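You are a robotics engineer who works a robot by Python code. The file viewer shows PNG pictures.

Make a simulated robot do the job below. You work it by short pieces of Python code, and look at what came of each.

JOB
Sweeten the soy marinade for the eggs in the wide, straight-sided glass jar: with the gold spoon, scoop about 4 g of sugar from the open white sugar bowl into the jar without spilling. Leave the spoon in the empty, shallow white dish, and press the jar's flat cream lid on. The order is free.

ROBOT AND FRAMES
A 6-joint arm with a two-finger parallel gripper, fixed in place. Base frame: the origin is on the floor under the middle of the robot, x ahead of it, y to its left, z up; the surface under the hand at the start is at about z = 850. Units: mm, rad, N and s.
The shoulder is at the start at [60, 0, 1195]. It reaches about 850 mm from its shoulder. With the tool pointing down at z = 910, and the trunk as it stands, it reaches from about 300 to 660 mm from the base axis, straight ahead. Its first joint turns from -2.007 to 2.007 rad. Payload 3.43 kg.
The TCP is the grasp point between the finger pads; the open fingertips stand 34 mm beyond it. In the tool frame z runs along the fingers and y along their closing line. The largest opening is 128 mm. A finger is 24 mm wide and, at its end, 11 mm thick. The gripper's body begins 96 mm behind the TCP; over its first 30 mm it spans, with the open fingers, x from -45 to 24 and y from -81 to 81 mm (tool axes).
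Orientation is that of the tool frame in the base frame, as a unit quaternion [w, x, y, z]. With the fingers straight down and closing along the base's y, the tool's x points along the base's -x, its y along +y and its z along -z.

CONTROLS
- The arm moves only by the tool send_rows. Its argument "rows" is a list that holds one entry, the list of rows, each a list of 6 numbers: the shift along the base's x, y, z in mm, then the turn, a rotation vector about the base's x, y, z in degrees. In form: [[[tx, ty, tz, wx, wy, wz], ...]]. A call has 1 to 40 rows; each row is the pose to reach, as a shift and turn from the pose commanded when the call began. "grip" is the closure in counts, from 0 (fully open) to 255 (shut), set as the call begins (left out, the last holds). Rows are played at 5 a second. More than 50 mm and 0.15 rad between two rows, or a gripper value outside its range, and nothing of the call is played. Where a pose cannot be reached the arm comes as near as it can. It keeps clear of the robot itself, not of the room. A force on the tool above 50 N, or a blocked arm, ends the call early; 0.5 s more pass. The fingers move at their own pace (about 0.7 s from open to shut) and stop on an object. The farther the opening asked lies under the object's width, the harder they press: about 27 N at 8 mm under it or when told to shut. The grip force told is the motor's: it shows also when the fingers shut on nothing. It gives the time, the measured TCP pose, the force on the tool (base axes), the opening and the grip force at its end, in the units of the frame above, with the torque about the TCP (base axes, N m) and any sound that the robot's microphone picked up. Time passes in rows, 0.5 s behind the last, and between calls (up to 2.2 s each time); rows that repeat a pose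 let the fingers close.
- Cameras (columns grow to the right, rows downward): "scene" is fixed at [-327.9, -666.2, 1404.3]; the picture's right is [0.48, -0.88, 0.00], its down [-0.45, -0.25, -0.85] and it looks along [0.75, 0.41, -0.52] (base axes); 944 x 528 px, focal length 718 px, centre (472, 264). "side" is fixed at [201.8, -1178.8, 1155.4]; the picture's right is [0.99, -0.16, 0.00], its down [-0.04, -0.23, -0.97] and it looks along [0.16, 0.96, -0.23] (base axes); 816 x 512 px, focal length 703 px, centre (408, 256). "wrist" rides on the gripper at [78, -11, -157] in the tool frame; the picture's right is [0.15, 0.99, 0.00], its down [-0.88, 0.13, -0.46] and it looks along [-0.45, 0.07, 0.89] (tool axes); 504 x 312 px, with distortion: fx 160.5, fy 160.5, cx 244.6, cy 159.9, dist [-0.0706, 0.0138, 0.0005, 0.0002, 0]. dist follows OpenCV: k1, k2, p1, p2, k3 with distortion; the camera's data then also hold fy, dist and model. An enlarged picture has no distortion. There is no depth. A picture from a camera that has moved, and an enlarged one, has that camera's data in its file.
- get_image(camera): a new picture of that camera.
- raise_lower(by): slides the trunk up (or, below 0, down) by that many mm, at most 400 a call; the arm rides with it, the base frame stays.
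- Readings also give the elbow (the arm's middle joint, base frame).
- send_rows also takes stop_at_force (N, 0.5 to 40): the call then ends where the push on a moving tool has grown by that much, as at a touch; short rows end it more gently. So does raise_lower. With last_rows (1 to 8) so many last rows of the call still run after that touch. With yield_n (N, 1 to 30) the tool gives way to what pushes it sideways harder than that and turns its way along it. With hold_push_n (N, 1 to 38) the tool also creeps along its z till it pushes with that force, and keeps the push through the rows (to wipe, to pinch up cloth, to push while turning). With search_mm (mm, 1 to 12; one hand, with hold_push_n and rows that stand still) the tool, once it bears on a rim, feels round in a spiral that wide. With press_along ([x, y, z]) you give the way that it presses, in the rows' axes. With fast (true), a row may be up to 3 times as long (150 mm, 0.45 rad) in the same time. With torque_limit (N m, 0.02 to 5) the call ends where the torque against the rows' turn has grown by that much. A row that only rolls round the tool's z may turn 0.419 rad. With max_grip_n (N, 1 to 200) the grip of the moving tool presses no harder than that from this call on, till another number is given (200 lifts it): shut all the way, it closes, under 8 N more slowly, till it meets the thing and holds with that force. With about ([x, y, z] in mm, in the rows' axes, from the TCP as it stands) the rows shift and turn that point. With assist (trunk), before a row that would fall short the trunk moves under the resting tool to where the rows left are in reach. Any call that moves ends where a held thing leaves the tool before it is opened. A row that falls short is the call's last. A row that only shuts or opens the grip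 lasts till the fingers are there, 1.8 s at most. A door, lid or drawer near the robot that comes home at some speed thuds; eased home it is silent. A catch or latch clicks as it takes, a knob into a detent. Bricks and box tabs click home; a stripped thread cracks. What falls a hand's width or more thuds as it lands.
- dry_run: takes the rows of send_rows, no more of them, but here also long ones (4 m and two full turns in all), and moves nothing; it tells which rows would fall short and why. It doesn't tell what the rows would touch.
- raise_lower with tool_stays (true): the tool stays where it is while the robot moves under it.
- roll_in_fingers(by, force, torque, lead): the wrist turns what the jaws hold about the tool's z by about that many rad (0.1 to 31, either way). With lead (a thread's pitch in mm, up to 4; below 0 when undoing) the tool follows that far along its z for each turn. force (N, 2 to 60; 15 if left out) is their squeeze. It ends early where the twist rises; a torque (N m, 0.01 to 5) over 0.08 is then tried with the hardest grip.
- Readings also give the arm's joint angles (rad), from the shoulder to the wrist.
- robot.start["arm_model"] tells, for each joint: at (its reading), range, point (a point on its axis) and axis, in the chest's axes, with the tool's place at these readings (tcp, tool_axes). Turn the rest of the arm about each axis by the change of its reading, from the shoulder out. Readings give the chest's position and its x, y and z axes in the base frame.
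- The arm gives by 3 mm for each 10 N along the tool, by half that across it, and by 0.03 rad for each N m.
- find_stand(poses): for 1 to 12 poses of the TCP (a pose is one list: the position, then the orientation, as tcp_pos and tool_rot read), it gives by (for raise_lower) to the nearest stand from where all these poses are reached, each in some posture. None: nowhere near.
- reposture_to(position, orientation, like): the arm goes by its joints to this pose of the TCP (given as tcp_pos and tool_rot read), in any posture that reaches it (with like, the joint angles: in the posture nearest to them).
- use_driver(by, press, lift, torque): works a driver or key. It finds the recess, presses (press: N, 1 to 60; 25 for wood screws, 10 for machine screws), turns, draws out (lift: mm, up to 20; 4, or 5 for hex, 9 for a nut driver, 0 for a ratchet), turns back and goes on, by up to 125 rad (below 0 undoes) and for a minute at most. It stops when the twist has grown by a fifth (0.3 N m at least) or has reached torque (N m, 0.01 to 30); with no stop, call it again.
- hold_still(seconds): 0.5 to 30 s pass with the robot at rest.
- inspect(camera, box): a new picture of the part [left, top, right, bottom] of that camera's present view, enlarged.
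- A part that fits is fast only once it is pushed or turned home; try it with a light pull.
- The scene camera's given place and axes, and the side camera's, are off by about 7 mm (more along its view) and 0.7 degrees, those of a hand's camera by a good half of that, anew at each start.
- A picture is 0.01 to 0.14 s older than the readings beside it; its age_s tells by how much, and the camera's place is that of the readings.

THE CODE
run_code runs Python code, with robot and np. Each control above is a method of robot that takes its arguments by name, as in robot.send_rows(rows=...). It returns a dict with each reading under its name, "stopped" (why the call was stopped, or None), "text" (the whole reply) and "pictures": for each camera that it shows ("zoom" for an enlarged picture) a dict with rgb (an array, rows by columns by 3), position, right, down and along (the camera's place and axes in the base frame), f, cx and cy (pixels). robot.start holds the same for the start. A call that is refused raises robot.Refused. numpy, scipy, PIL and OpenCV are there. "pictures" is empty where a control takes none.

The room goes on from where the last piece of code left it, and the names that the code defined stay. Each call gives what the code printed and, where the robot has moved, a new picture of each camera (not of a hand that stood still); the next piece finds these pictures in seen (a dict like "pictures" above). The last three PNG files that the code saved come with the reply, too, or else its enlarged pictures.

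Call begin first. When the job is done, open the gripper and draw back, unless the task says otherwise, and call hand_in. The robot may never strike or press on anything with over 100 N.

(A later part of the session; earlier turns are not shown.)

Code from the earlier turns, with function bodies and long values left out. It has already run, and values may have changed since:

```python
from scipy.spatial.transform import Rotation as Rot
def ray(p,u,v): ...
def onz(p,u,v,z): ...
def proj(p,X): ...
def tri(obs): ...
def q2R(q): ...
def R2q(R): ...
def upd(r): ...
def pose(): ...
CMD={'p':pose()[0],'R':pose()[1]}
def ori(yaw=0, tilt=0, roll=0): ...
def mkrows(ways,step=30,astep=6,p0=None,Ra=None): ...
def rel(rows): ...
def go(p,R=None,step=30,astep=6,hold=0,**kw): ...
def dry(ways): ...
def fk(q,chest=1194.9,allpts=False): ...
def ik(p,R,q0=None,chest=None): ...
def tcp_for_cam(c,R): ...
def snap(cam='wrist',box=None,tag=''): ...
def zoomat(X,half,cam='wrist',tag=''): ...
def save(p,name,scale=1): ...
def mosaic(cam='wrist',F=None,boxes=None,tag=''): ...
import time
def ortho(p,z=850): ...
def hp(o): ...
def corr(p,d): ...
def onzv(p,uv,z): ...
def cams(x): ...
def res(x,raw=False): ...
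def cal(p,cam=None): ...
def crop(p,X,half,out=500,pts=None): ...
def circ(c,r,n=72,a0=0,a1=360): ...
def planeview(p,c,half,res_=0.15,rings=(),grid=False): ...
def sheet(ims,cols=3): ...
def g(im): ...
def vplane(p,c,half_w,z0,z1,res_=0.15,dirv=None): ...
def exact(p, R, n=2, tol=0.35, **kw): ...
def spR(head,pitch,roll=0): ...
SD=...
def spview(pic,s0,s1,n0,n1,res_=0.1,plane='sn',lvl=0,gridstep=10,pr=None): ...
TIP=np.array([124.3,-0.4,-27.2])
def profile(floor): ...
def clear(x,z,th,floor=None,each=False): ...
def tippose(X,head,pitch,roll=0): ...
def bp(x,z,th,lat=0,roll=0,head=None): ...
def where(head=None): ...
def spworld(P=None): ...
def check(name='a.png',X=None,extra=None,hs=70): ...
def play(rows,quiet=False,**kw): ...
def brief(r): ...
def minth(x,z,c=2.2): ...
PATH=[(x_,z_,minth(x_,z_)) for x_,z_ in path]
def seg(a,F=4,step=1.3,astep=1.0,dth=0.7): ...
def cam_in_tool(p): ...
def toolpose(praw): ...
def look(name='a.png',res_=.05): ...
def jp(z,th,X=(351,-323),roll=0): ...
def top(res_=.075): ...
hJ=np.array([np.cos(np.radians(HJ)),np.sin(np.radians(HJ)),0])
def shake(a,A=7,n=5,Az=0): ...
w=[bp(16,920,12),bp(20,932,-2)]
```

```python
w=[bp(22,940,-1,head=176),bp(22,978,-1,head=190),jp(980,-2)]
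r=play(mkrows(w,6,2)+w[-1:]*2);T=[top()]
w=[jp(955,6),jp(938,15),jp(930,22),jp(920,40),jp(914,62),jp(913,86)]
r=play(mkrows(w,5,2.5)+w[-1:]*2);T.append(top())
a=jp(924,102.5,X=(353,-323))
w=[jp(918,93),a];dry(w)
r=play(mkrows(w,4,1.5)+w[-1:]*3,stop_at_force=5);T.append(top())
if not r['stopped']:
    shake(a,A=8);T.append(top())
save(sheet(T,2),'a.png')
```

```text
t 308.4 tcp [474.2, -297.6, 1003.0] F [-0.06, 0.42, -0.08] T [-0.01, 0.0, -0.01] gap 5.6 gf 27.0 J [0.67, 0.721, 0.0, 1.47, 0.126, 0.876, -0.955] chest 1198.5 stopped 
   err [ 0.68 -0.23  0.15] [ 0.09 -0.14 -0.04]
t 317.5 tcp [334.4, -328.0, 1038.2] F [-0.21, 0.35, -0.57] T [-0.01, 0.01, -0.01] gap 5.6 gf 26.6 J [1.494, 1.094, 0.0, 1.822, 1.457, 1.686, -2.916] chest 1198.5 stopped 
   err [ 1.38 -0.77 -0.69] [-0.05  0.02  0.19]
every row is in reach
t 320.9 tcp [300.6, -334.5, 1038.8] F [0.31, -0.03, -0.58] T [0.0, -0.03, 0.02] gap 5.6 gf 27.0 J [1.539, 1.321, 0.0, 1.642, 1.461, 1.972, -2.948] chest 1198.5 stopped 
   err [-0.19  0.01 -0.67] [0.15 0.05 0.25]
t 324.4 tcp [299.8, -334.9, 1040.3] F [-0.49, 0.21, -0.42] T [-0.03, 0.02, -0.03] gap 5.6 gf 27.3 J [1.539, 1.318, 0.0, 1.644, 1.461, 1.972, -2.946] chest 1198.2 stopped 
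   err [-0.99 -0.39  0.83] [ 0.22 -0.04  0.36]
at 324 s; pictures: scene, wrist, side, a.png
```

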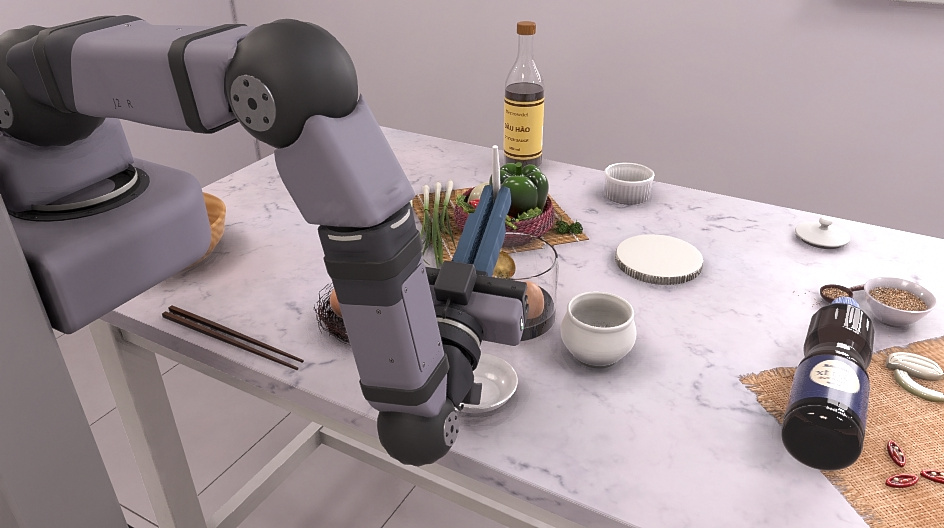

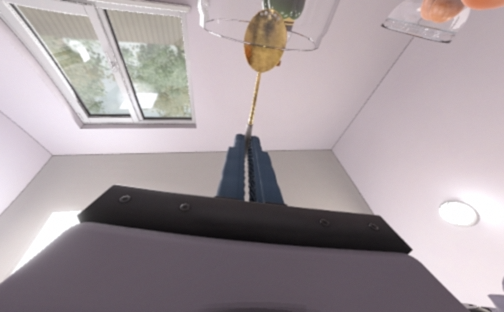

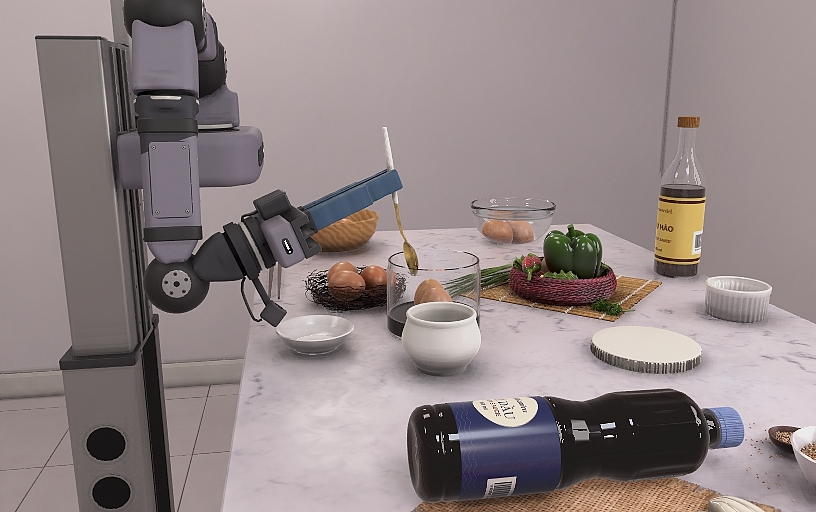

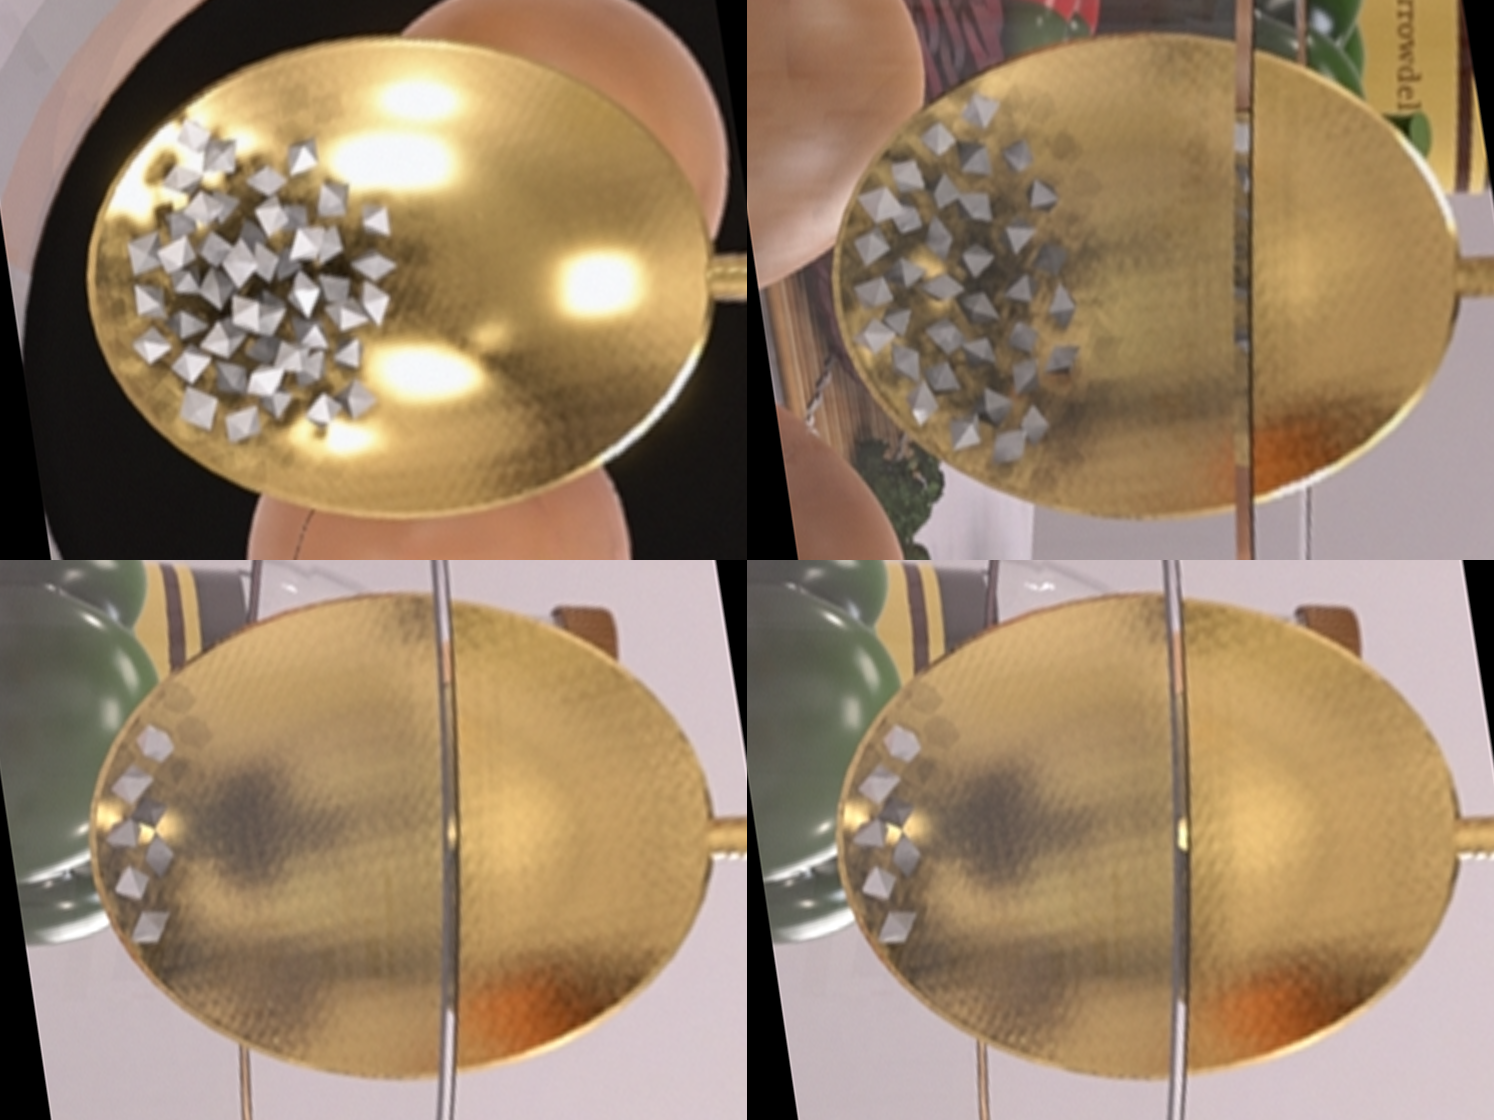

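```python
Zs=cal(zoomat([200,-365,885],70,'side'))
im=vplane(Zs,[200,-368],60,850,940,.12)
a=jp(930,103,X=(356,-323))
dry([(a[0]+12*hJ+[0,0,5],a[1]),(a[0]-12*hJ-[0,0,5],a[1])])
save(im,'a.png')
```

```text
every row is in reach
at 324 s; pictures: scene, wrist, side, a.png
```

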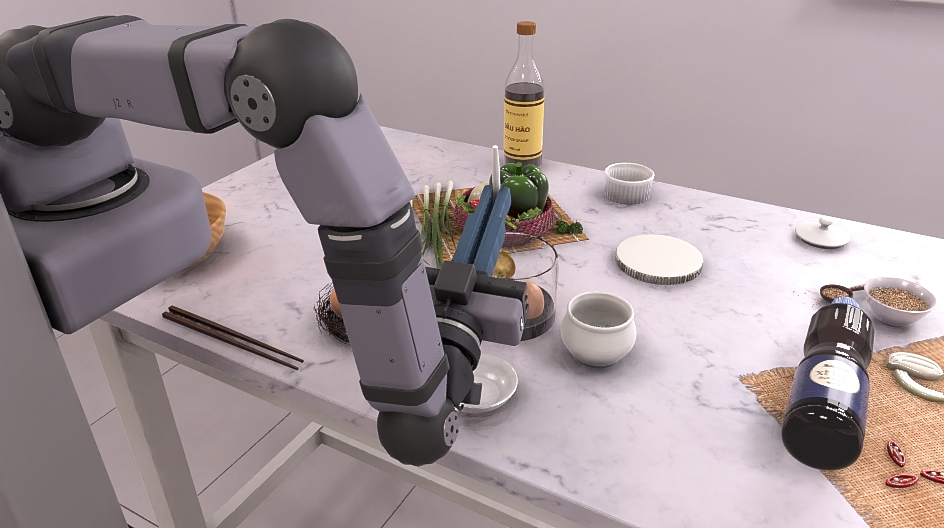

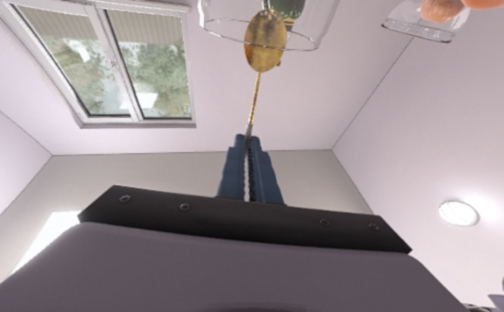

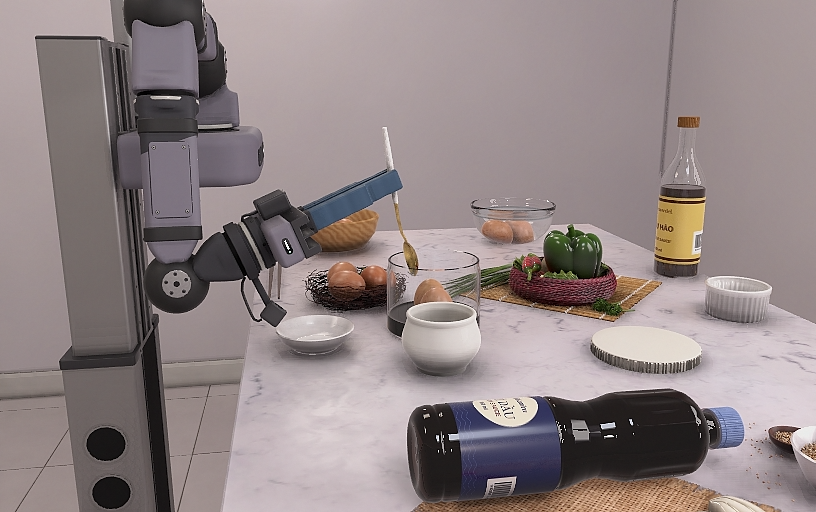

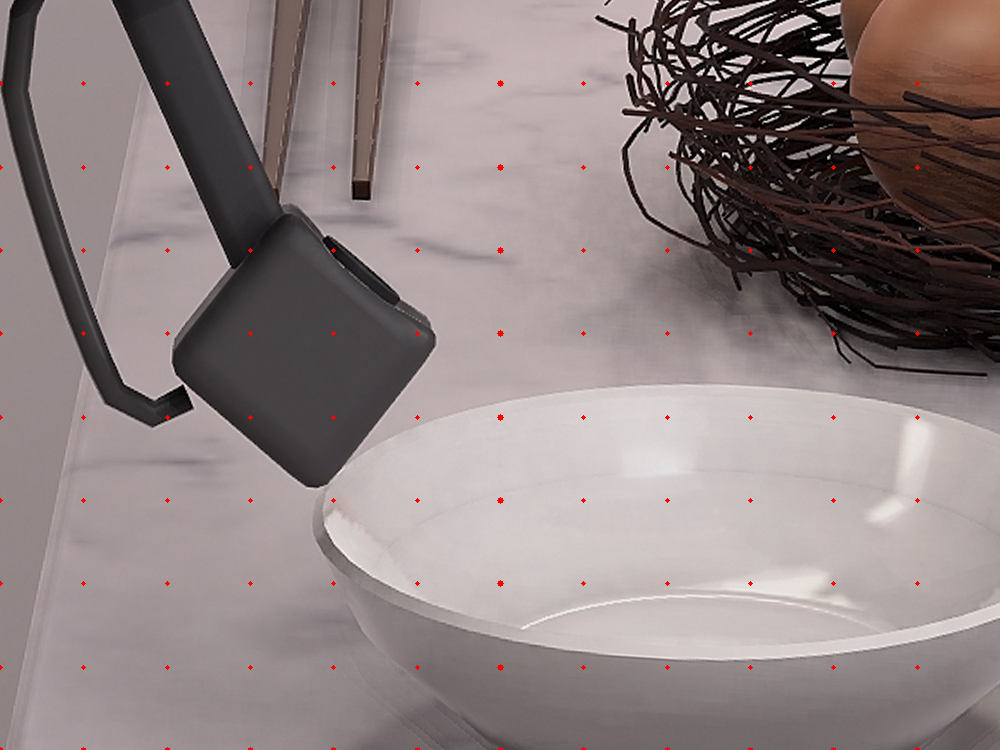

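```python
r=play(mkrows([a],3,1.5)+[a]*2)
shake(a,A=12,n=5,Az=5);T=[top()]
save(sheet(T,1),'a.png')
```

```text
t 325.2 tcp [302.7, -335.0, 1043.1] F [0.37, 0.01, -0.3] T [0.02, 0.04, -0.03] gap 5.6 gf 27.5 J [1.531, 1.311, 0.0, 1.649, 1.471, 1.983, -2.95] chest 1198.2 stopped 
   err [-0.11 -0.28 -1.9 ] [-0.16 -0.25  0.46]
t 328.2 tcp [302.3, -334.7, 1043.6] F [-0.03, -0.03, -0.45] T [-0.01, 0.05, -0.02] gap 5.6 gf 26.8 J [1.531, 1.309, 0.0, 1.653, 1.471, 1.983, -2.951] chest 1198.2 stopped 
   err [-0.51  0.02 -1.4 ] [-0.13 -0.25  0.3 ]
at 328 s; pictures: scene, wrist, side, a.png
```

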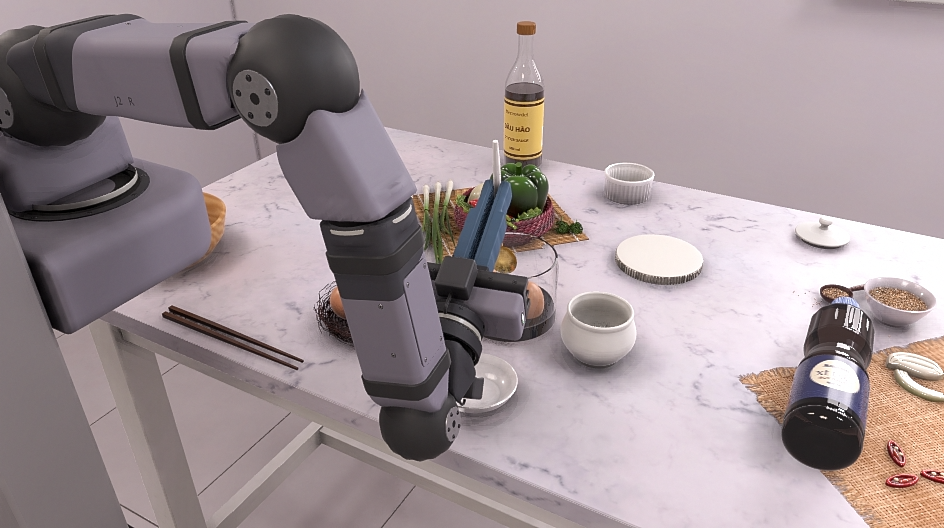

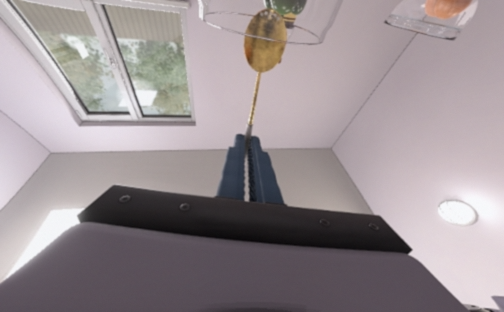

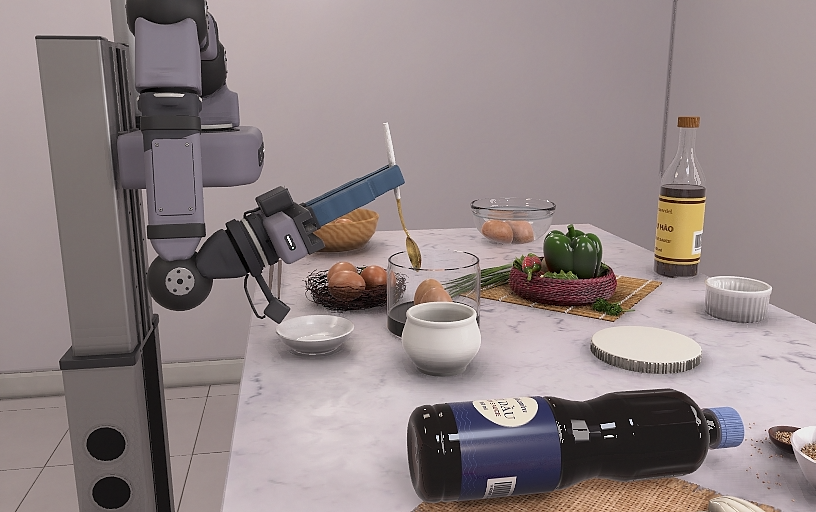

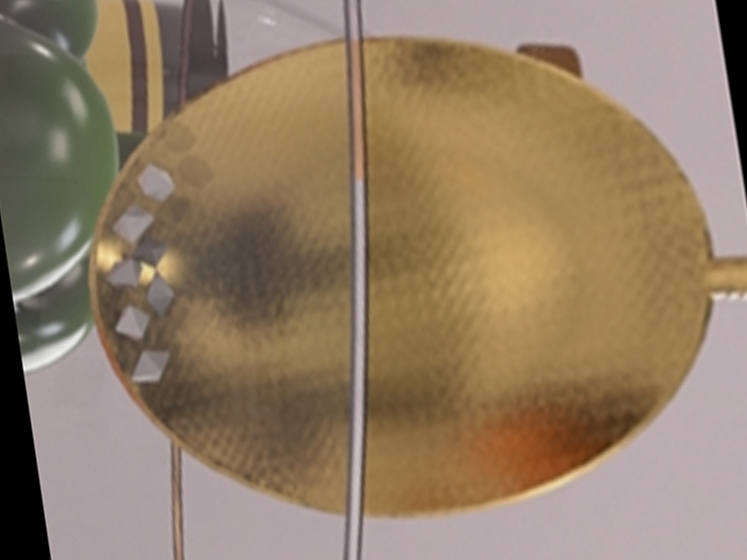

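```python
a=jp(928,102.5,X=(374,-322))
dry([(a[0]+22*hJ,a[1]),(a[0]-22*hJ,a[1])])
print(ik(a[0]+22*hJ,a[1])[0],ik(a[0]-22*hJ,a[1])[0])
r=play(mkrows([a],4,1.5)+[a]*2)
shake(a,A=21,n=3);T=[top()]
save(sheet(T,1),'a.png')
```

```text
every row is in reach
[ 1.54  1.3   0.    1.65  1.47  1.97 -2.94] [ 1.43  1.3   0.    1.67  1.57  1.95 -2.96]
t 329.7 tcp [322.2, -334.7, 1043.5] F [0.19, -0.29, -0.64] T [0.0, 0.04, -0.02] gap 5.6 gf 26.8 J [1.484, 1.306, 0.0, 1.655, 1.518, 1.962, -2.943] chest 1198.2 stopped 
   err [ 0.41 -1.19  0.03] [0.11 0.11 0.42]
t 332.0 tcp [321.3, -333.7, 1043.0] F [-0.29, 0.22, -0.4] T [-0.02, 0.01, -0.01] gap 5.6 gf 26.9 J [1.485, 1.306, 0.0, 1.658, 1.515, 1.962, -2.948] chest 1198.2 stopped 
   err [-0.49 -0.19 -0.47] [0.11 0.11 0.42]
at 332 s; pictures: scene, wrist, side, a.png
```

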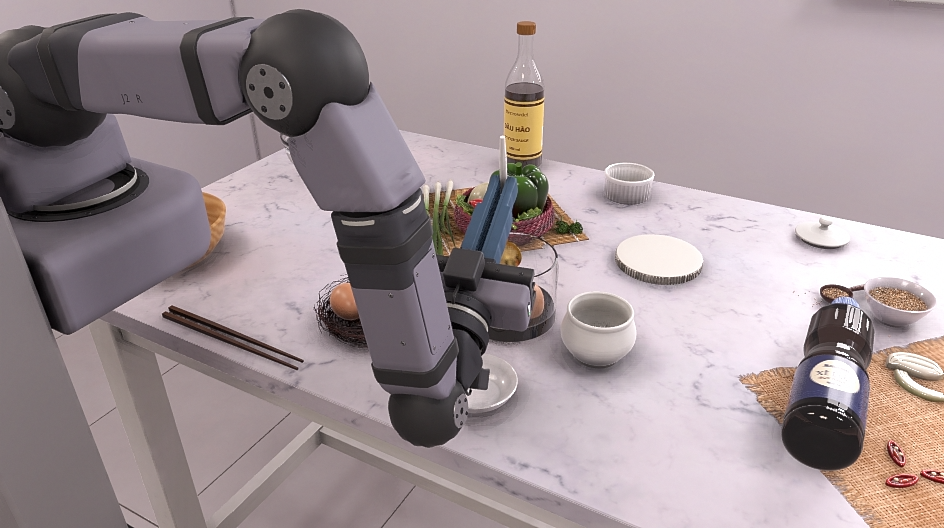

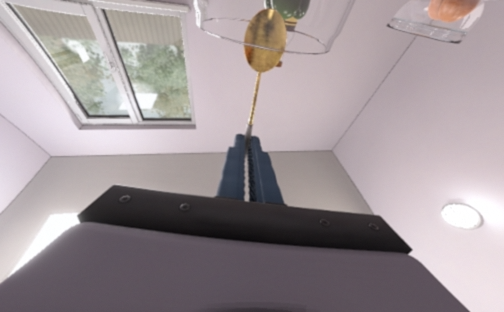

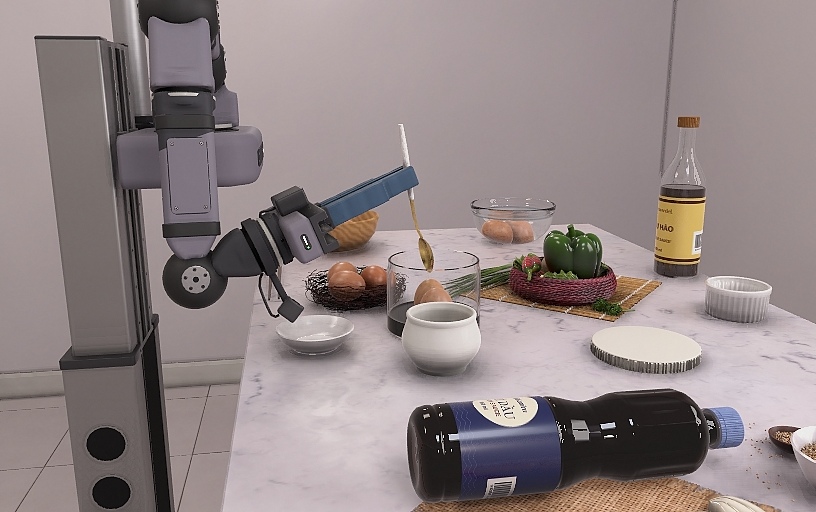

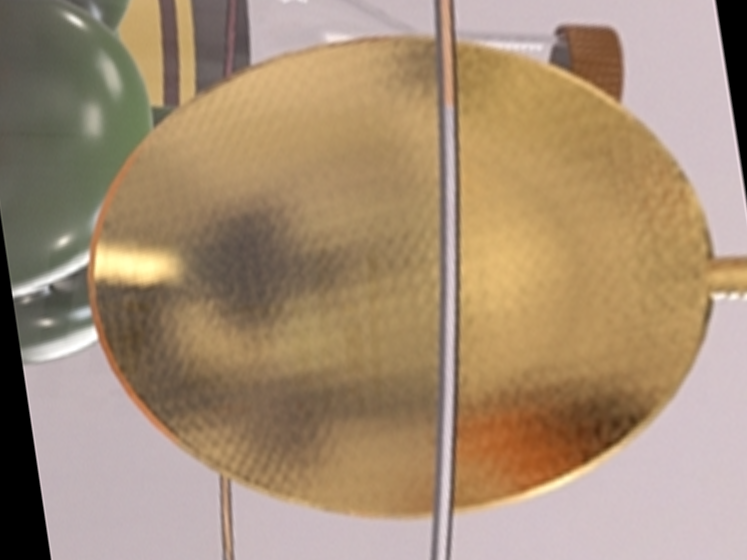

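```python
w=[jp(928,80,X=(362,-322)),jp(938,50),jp(965,20),jp(995,0),tippose([300,-330,1000],192,0)]
r=play(mkrows(w,10,4)+w[-1:]*3)
M=cal(mosaic());save(M,'b.png')
def tq(n):
    A=[]
    for i in range(n):
        r=upd(robot.hold_still(seconds=0.5));A.append(list(r['torque'])+list(r['mean force']))
    A=np.array(A);return A.mean(0),A.std(0)/np.sqrt(n)
t0=time.time();m1,e1=tq(120);print(m1*1000,e1*1000,time.time()-t0)
```

```text
t 339.2 tcp [422.5, -305.8, 1026.6] F [0.11, 0.29, 0.0] T [-0.01, 0.0, 0.02] gap 5.6 gf 27.6 J [0.768, 0.567, 0.0, 1.656, 0.178, 0.84, -1.094] chest 1198.2 stopped 
   err [ 0.83 -1.25 -0.6 ] [0.08 0.01 0.1 ]
[  -0.58   -8.92    0.33   -6.25    1.08 -297.08] [ 1.73  1.7   1.87 17.81 21.39 19.87] 54.51326251029968
at 400 s; pictures: scene, wrist, side, b.png
```

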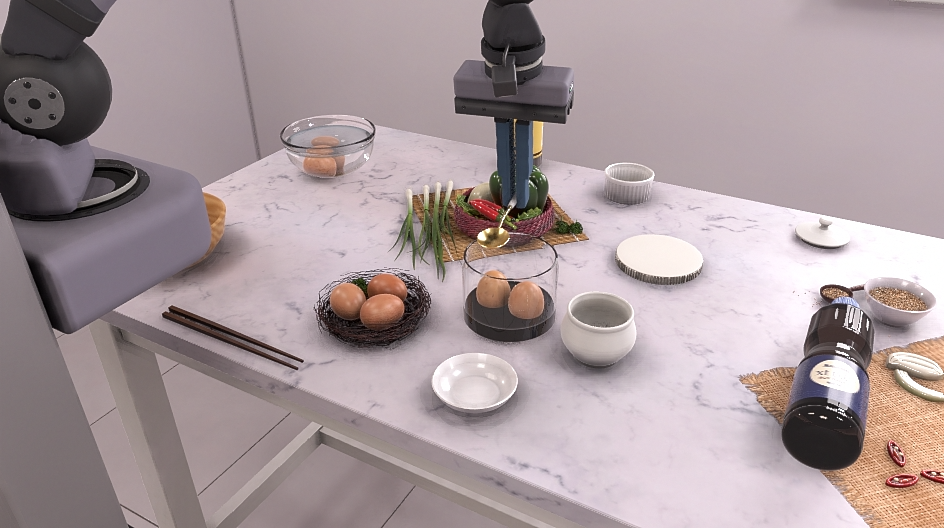

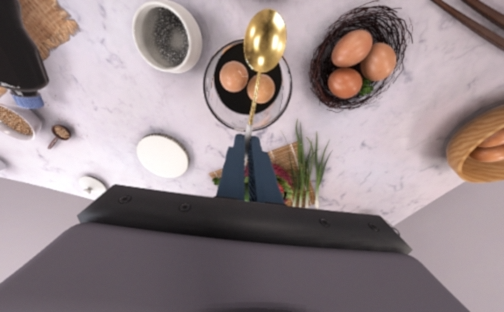

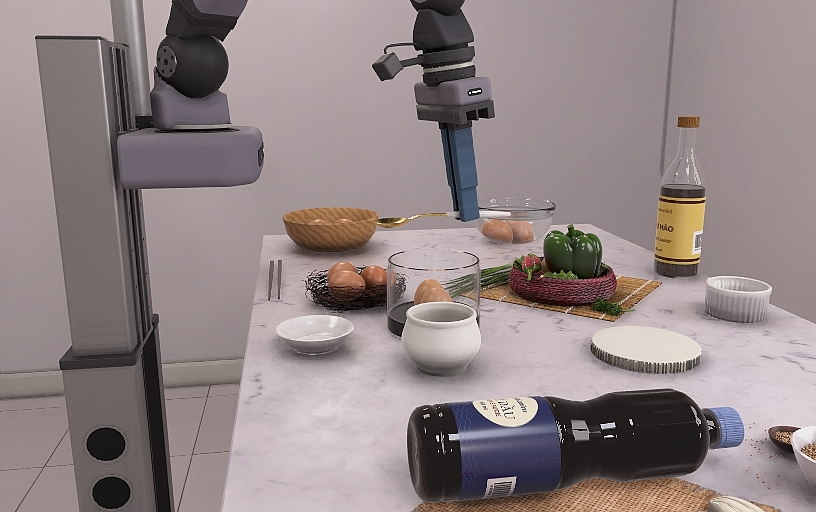

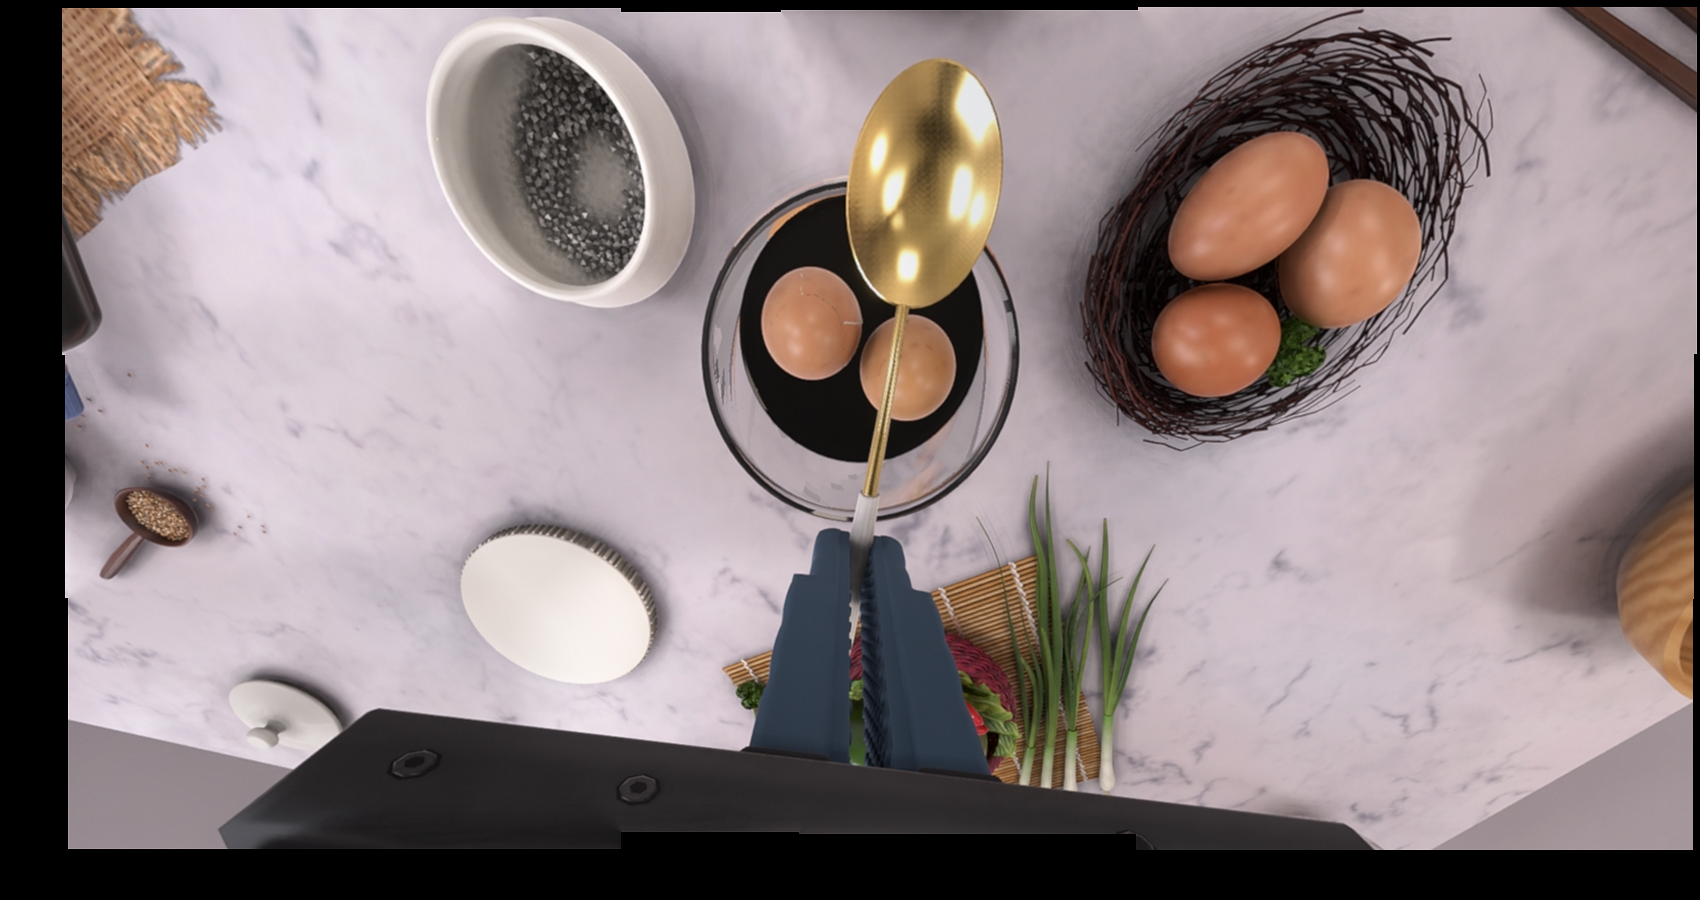

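```python
DC=np.array([225,-356.]);HDH=100
def dp(x,z,th,lat=0):
    h=np.array([np.cos(np.radians(HDH)),np.sin(np.radians(HDH))]);l=np.array([-h[1],h[0]])
    return tippose([*(DC+x*h+lat*l),z],HDH,th)
w=[dp(57,1000,0),dp(57,930,0)]
for a in w+[dp(57,878,0)]: print(a[0],ik(*a))
dry(w)
r=play(mkrows(w,14,5)+w[-1:]*3)
m2,e2=tq(300);print(m2*1000,e2*1000)
h=np.array([np.cos(np.radians(HDH)),np.sin(np.radians(HDH))])
print('lever',(m2[1]*h[0]-m2[0]*h[1])/(-m2[5])*1000)
```

```text
[ 236.29 -422.35 1027.2 ] (array([ 1.15,  0.48,  0.  ,  1.81, -0.06,  0.71,  0.28]), np.float64(2.594599055432951e-13))
[ 236.29 -422.35  957.2 ] (array([ 1.15,  0.62,  0.  ,  1.84, -0.07,  0.53,  0.3 ]), np.float64(1.8146217716797804e-13))
[ 236.29 -422.35  905.2 ] (array([ 1.15,  0.75,  0.  ,  1.83, -0.09,  0.41,  0.32]), np.float64(4.187314472707563e-12))
every row is in reach
t 406.0 tcp [234.6, -424.2, 957.3] F [0.11, -0.24, -0.51] T [0.0, 0.0, -0.01] gap 5.6 gf 27.2 J [1.161, 0.627, 0.0, 1.838, -0.063, 0.524, 0.283] chest 1198.2 stopped 
   err [-1.69 -1.85  0.1 ] [-0.01 -0.26  0.19]
[  -9.5     0.23    2.1     9.83    7.33 -330.07] [ 1.16  1.12  1.2  13.3  13.66 14.15]
lever 28.22204326043332
at 559 s; pictures: scene, wrist, side
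```

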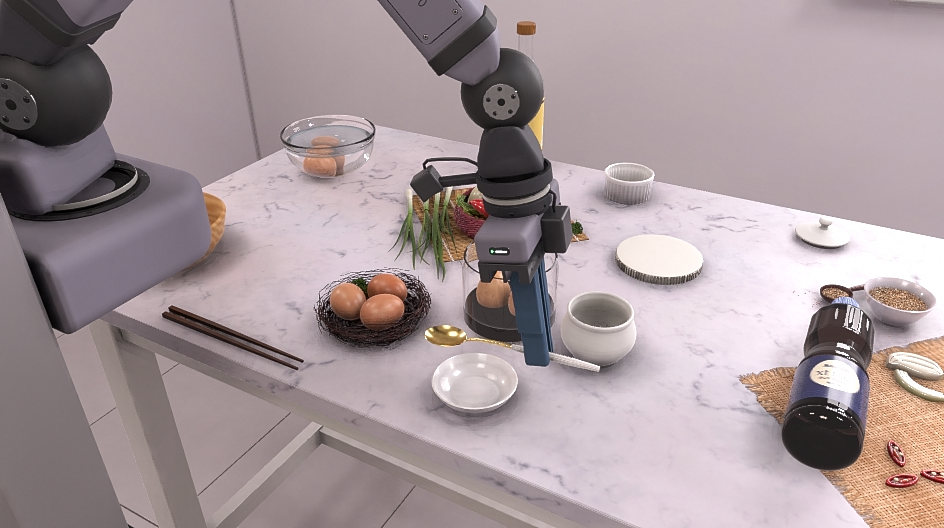

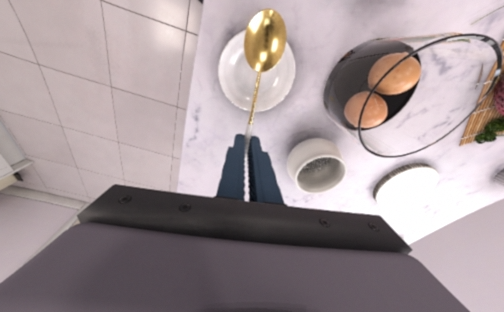

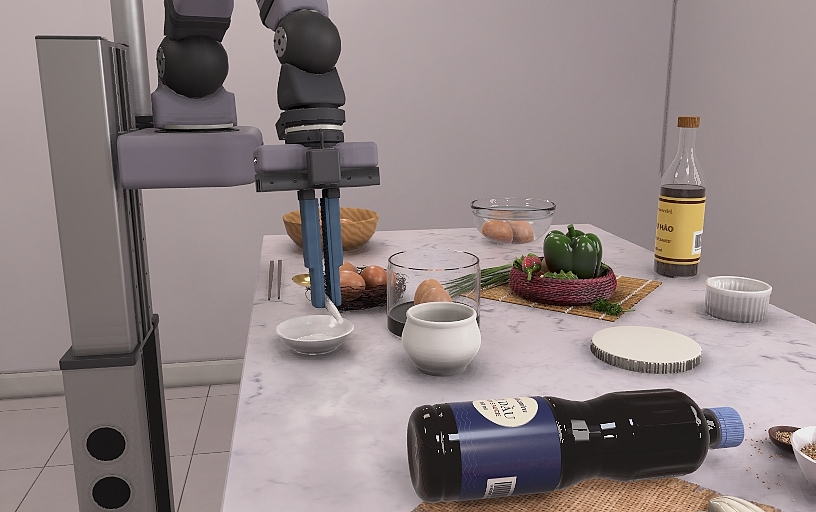

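```python
CMD['p']=CMD['p']+[-0.4,-0.4,0]
w=[dp(58,900,-3.2),dp(58,884,-3.2)]
r=play(mkrows(w,5,2)+w[-1:]*3,stop_at_force=3)
def wh_d():
    p,R=pose();T=p+(R*SD).apply(TIP);h=np.array([np.cos(np.radians(HDH)),np.sin(np.radians(HDH))]);l=np.array([-h[1],h[0]])
    return np.array([(T[:2]-DC)@h,T[2],np.degrees(np.arcsin(-(R*SD).apply([1,0,0])[2])),(T[:2]-DC)@l])
print(wh_d())
def dishlook():
    Zw=cal(snap('wrist',[175,0,345,135]));Zc=cal(zoomat([*DC,872],80,'scene'))
    a=planeview(Zw,[*DC,872],70,.18,[48])
    b=crop(Zc,[*DC,872],330,a.shape[0],np.r_[circ([*DC,872],47.5,36)])
    save(np.hstack([a,b]),'a.png')
dishlook()
```

```text
t 562.2 tcp [236.2, -422.8, 904.5] F [-0.1, -0.09, 0.11] T [0.1, 0.03, -0.06] gap 5.6 gf 27.1 J [1.162, 0.785, 0.0, 1.754, -0.044, 0.51, 0.274] chest 1198.2 stopped 
   err [-0.15 -0.13  0.28] [ 0.26  0.03 -0.17]
[ 57.98 884.86  -3.47  -0.2 ]
at 562 s; pictures: scene, wrist, side, a.png
```

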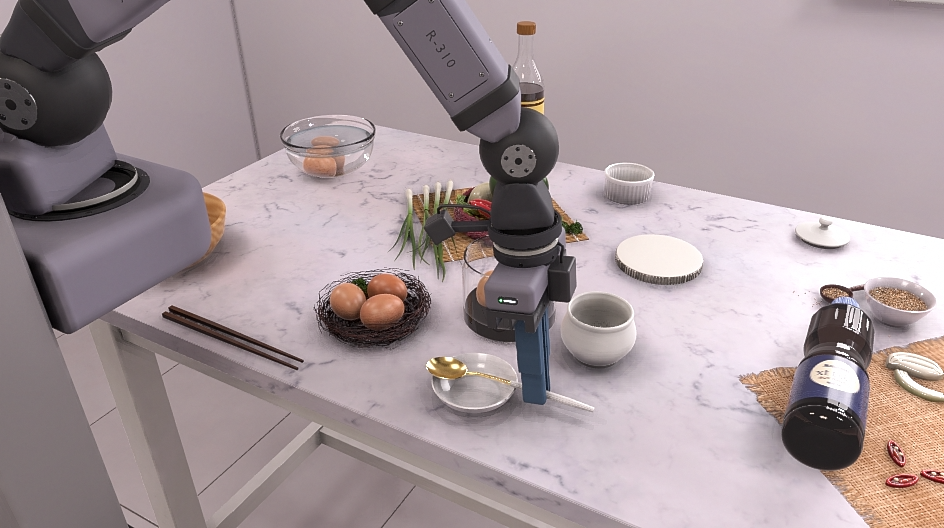

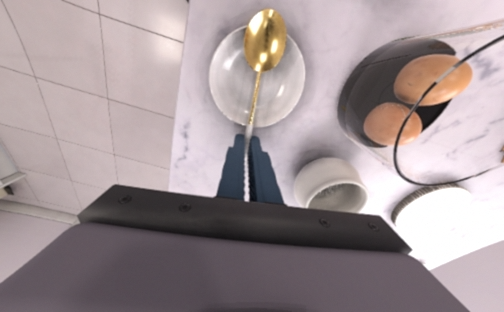

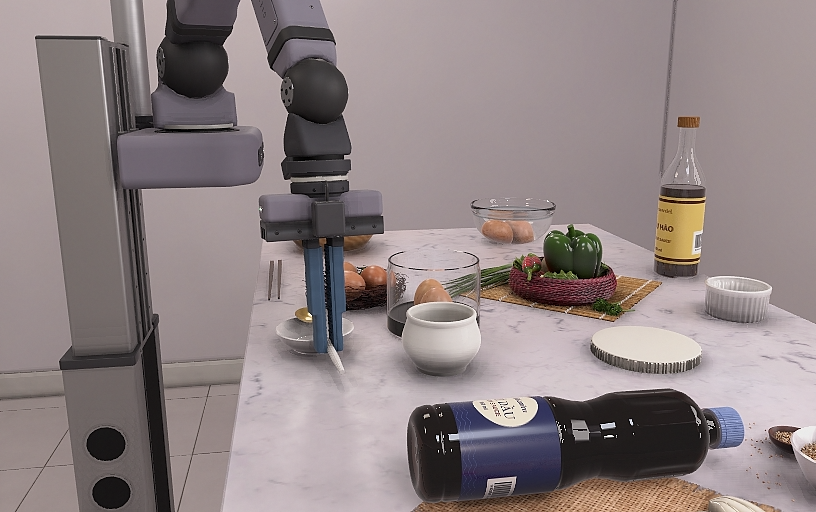

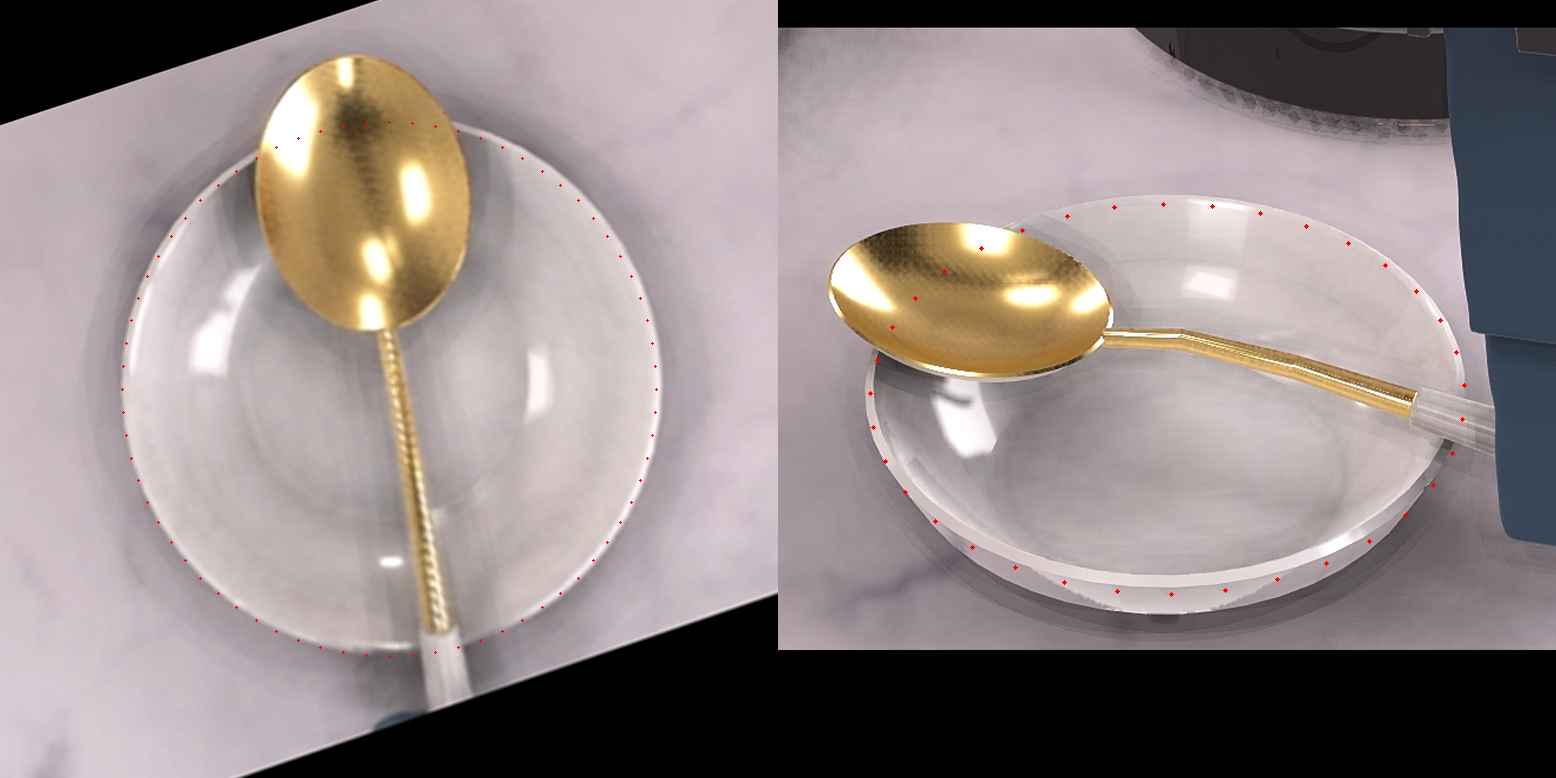

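```python
m,e=tq(8);print(m,e)
Zc=cal(zoomat([*DC,872],80,'scene'));Zs=cal(zoomat([*DC,872],68,'side'))
save(np.vstack([vplane(Zc,DC,80,845,900,.11,dirv=-h),vplane(Zs,DC,80,845,900,.11)]),'a.png')
```

```text
[ 0.07  0.    0.01  0.2  -0.17  0.52] [0.01 0.   0.   0.09 0.08 0.07]
at 566 s; pictures: scene, wrist, side, a.png
```

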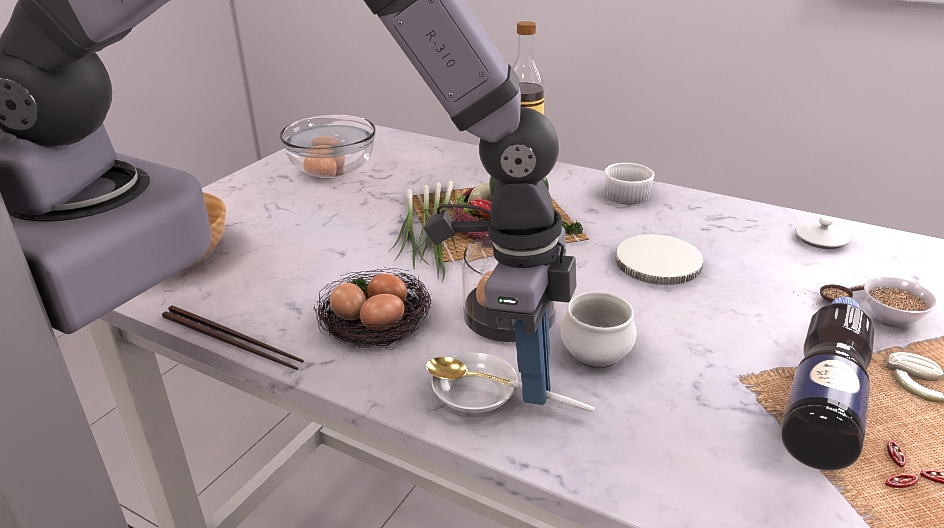

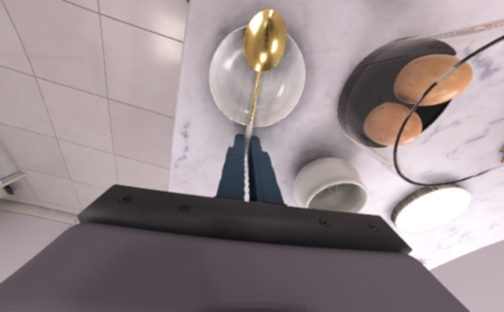

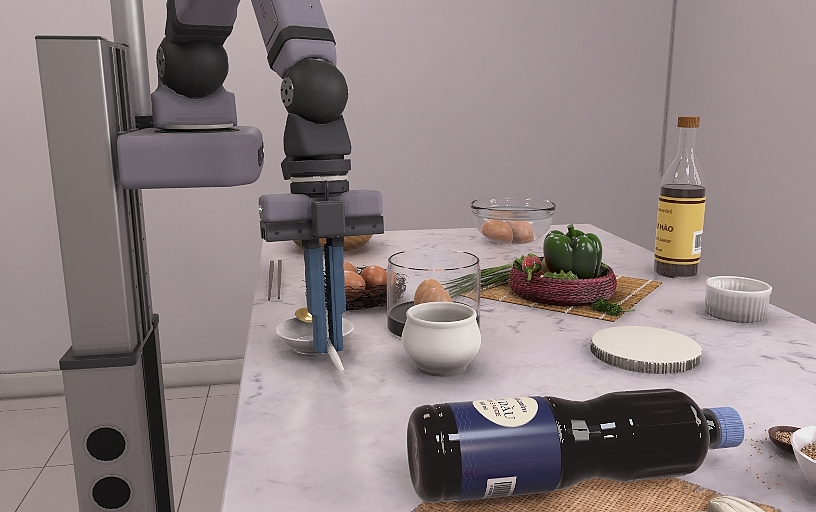

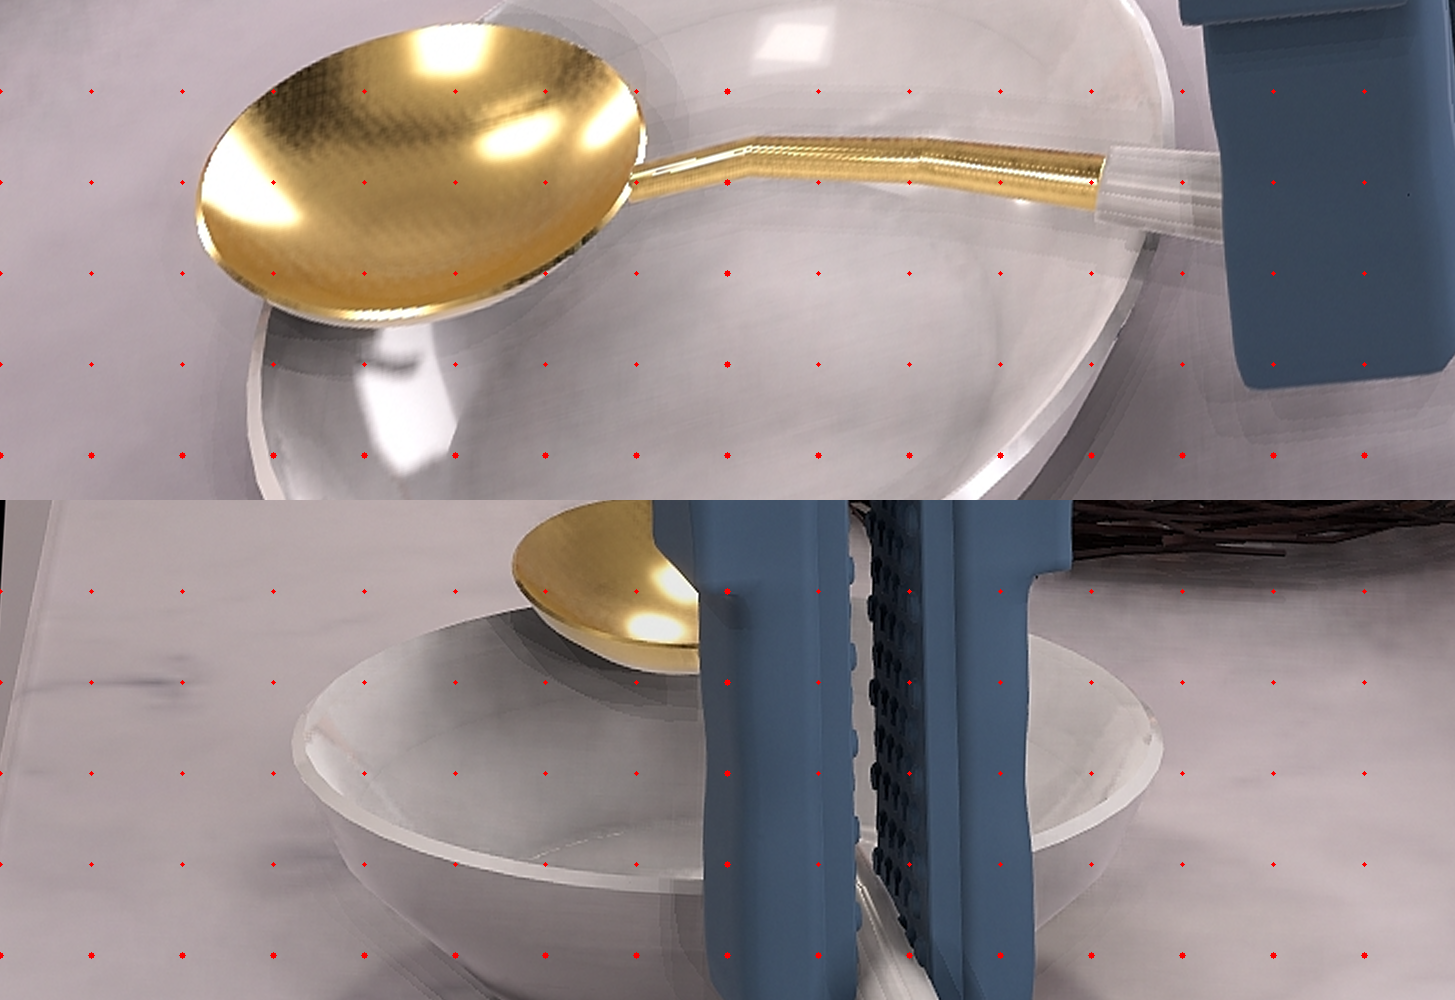

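```python
w=[dp(58.5,884.6,-5.0)]
r=play(mkrows(w,0.7,.4)+w[-1:]*3,stop_at_force=2);print(wh_d())
m,e=tq(6);print(m,e)
Zc=cal(zoomat([*DC,872],80,'scene'));im1=vplane(Zc,DC,80,845,900,.11,dirv=-h)
save(im1,'a.png')
```

```text
t 567.7 tcp [237.0, -423.2, 903.6] F [-0.2, -0.3, 0.0] T [0.01, -0.02, -0.02] gap 5.6 gf 26.9 J [1.168, 0.792, 0.0, 1.744, -0.028, 0.522, 0.255] chest 1198.2 stopped stopped in row 5: the force on the tool changed by as much as was asked; the commanded pose now lies on the ro
[ 57.68 885.51  -4.17  -0.99]
[-0.01 -0.01  0.01 -0.05 -0.02 -0.24] [0.01 0.01 0.01 0.08 0.09 0.05]
at 571 s; pictures: scene, wrist, side, a.png
```

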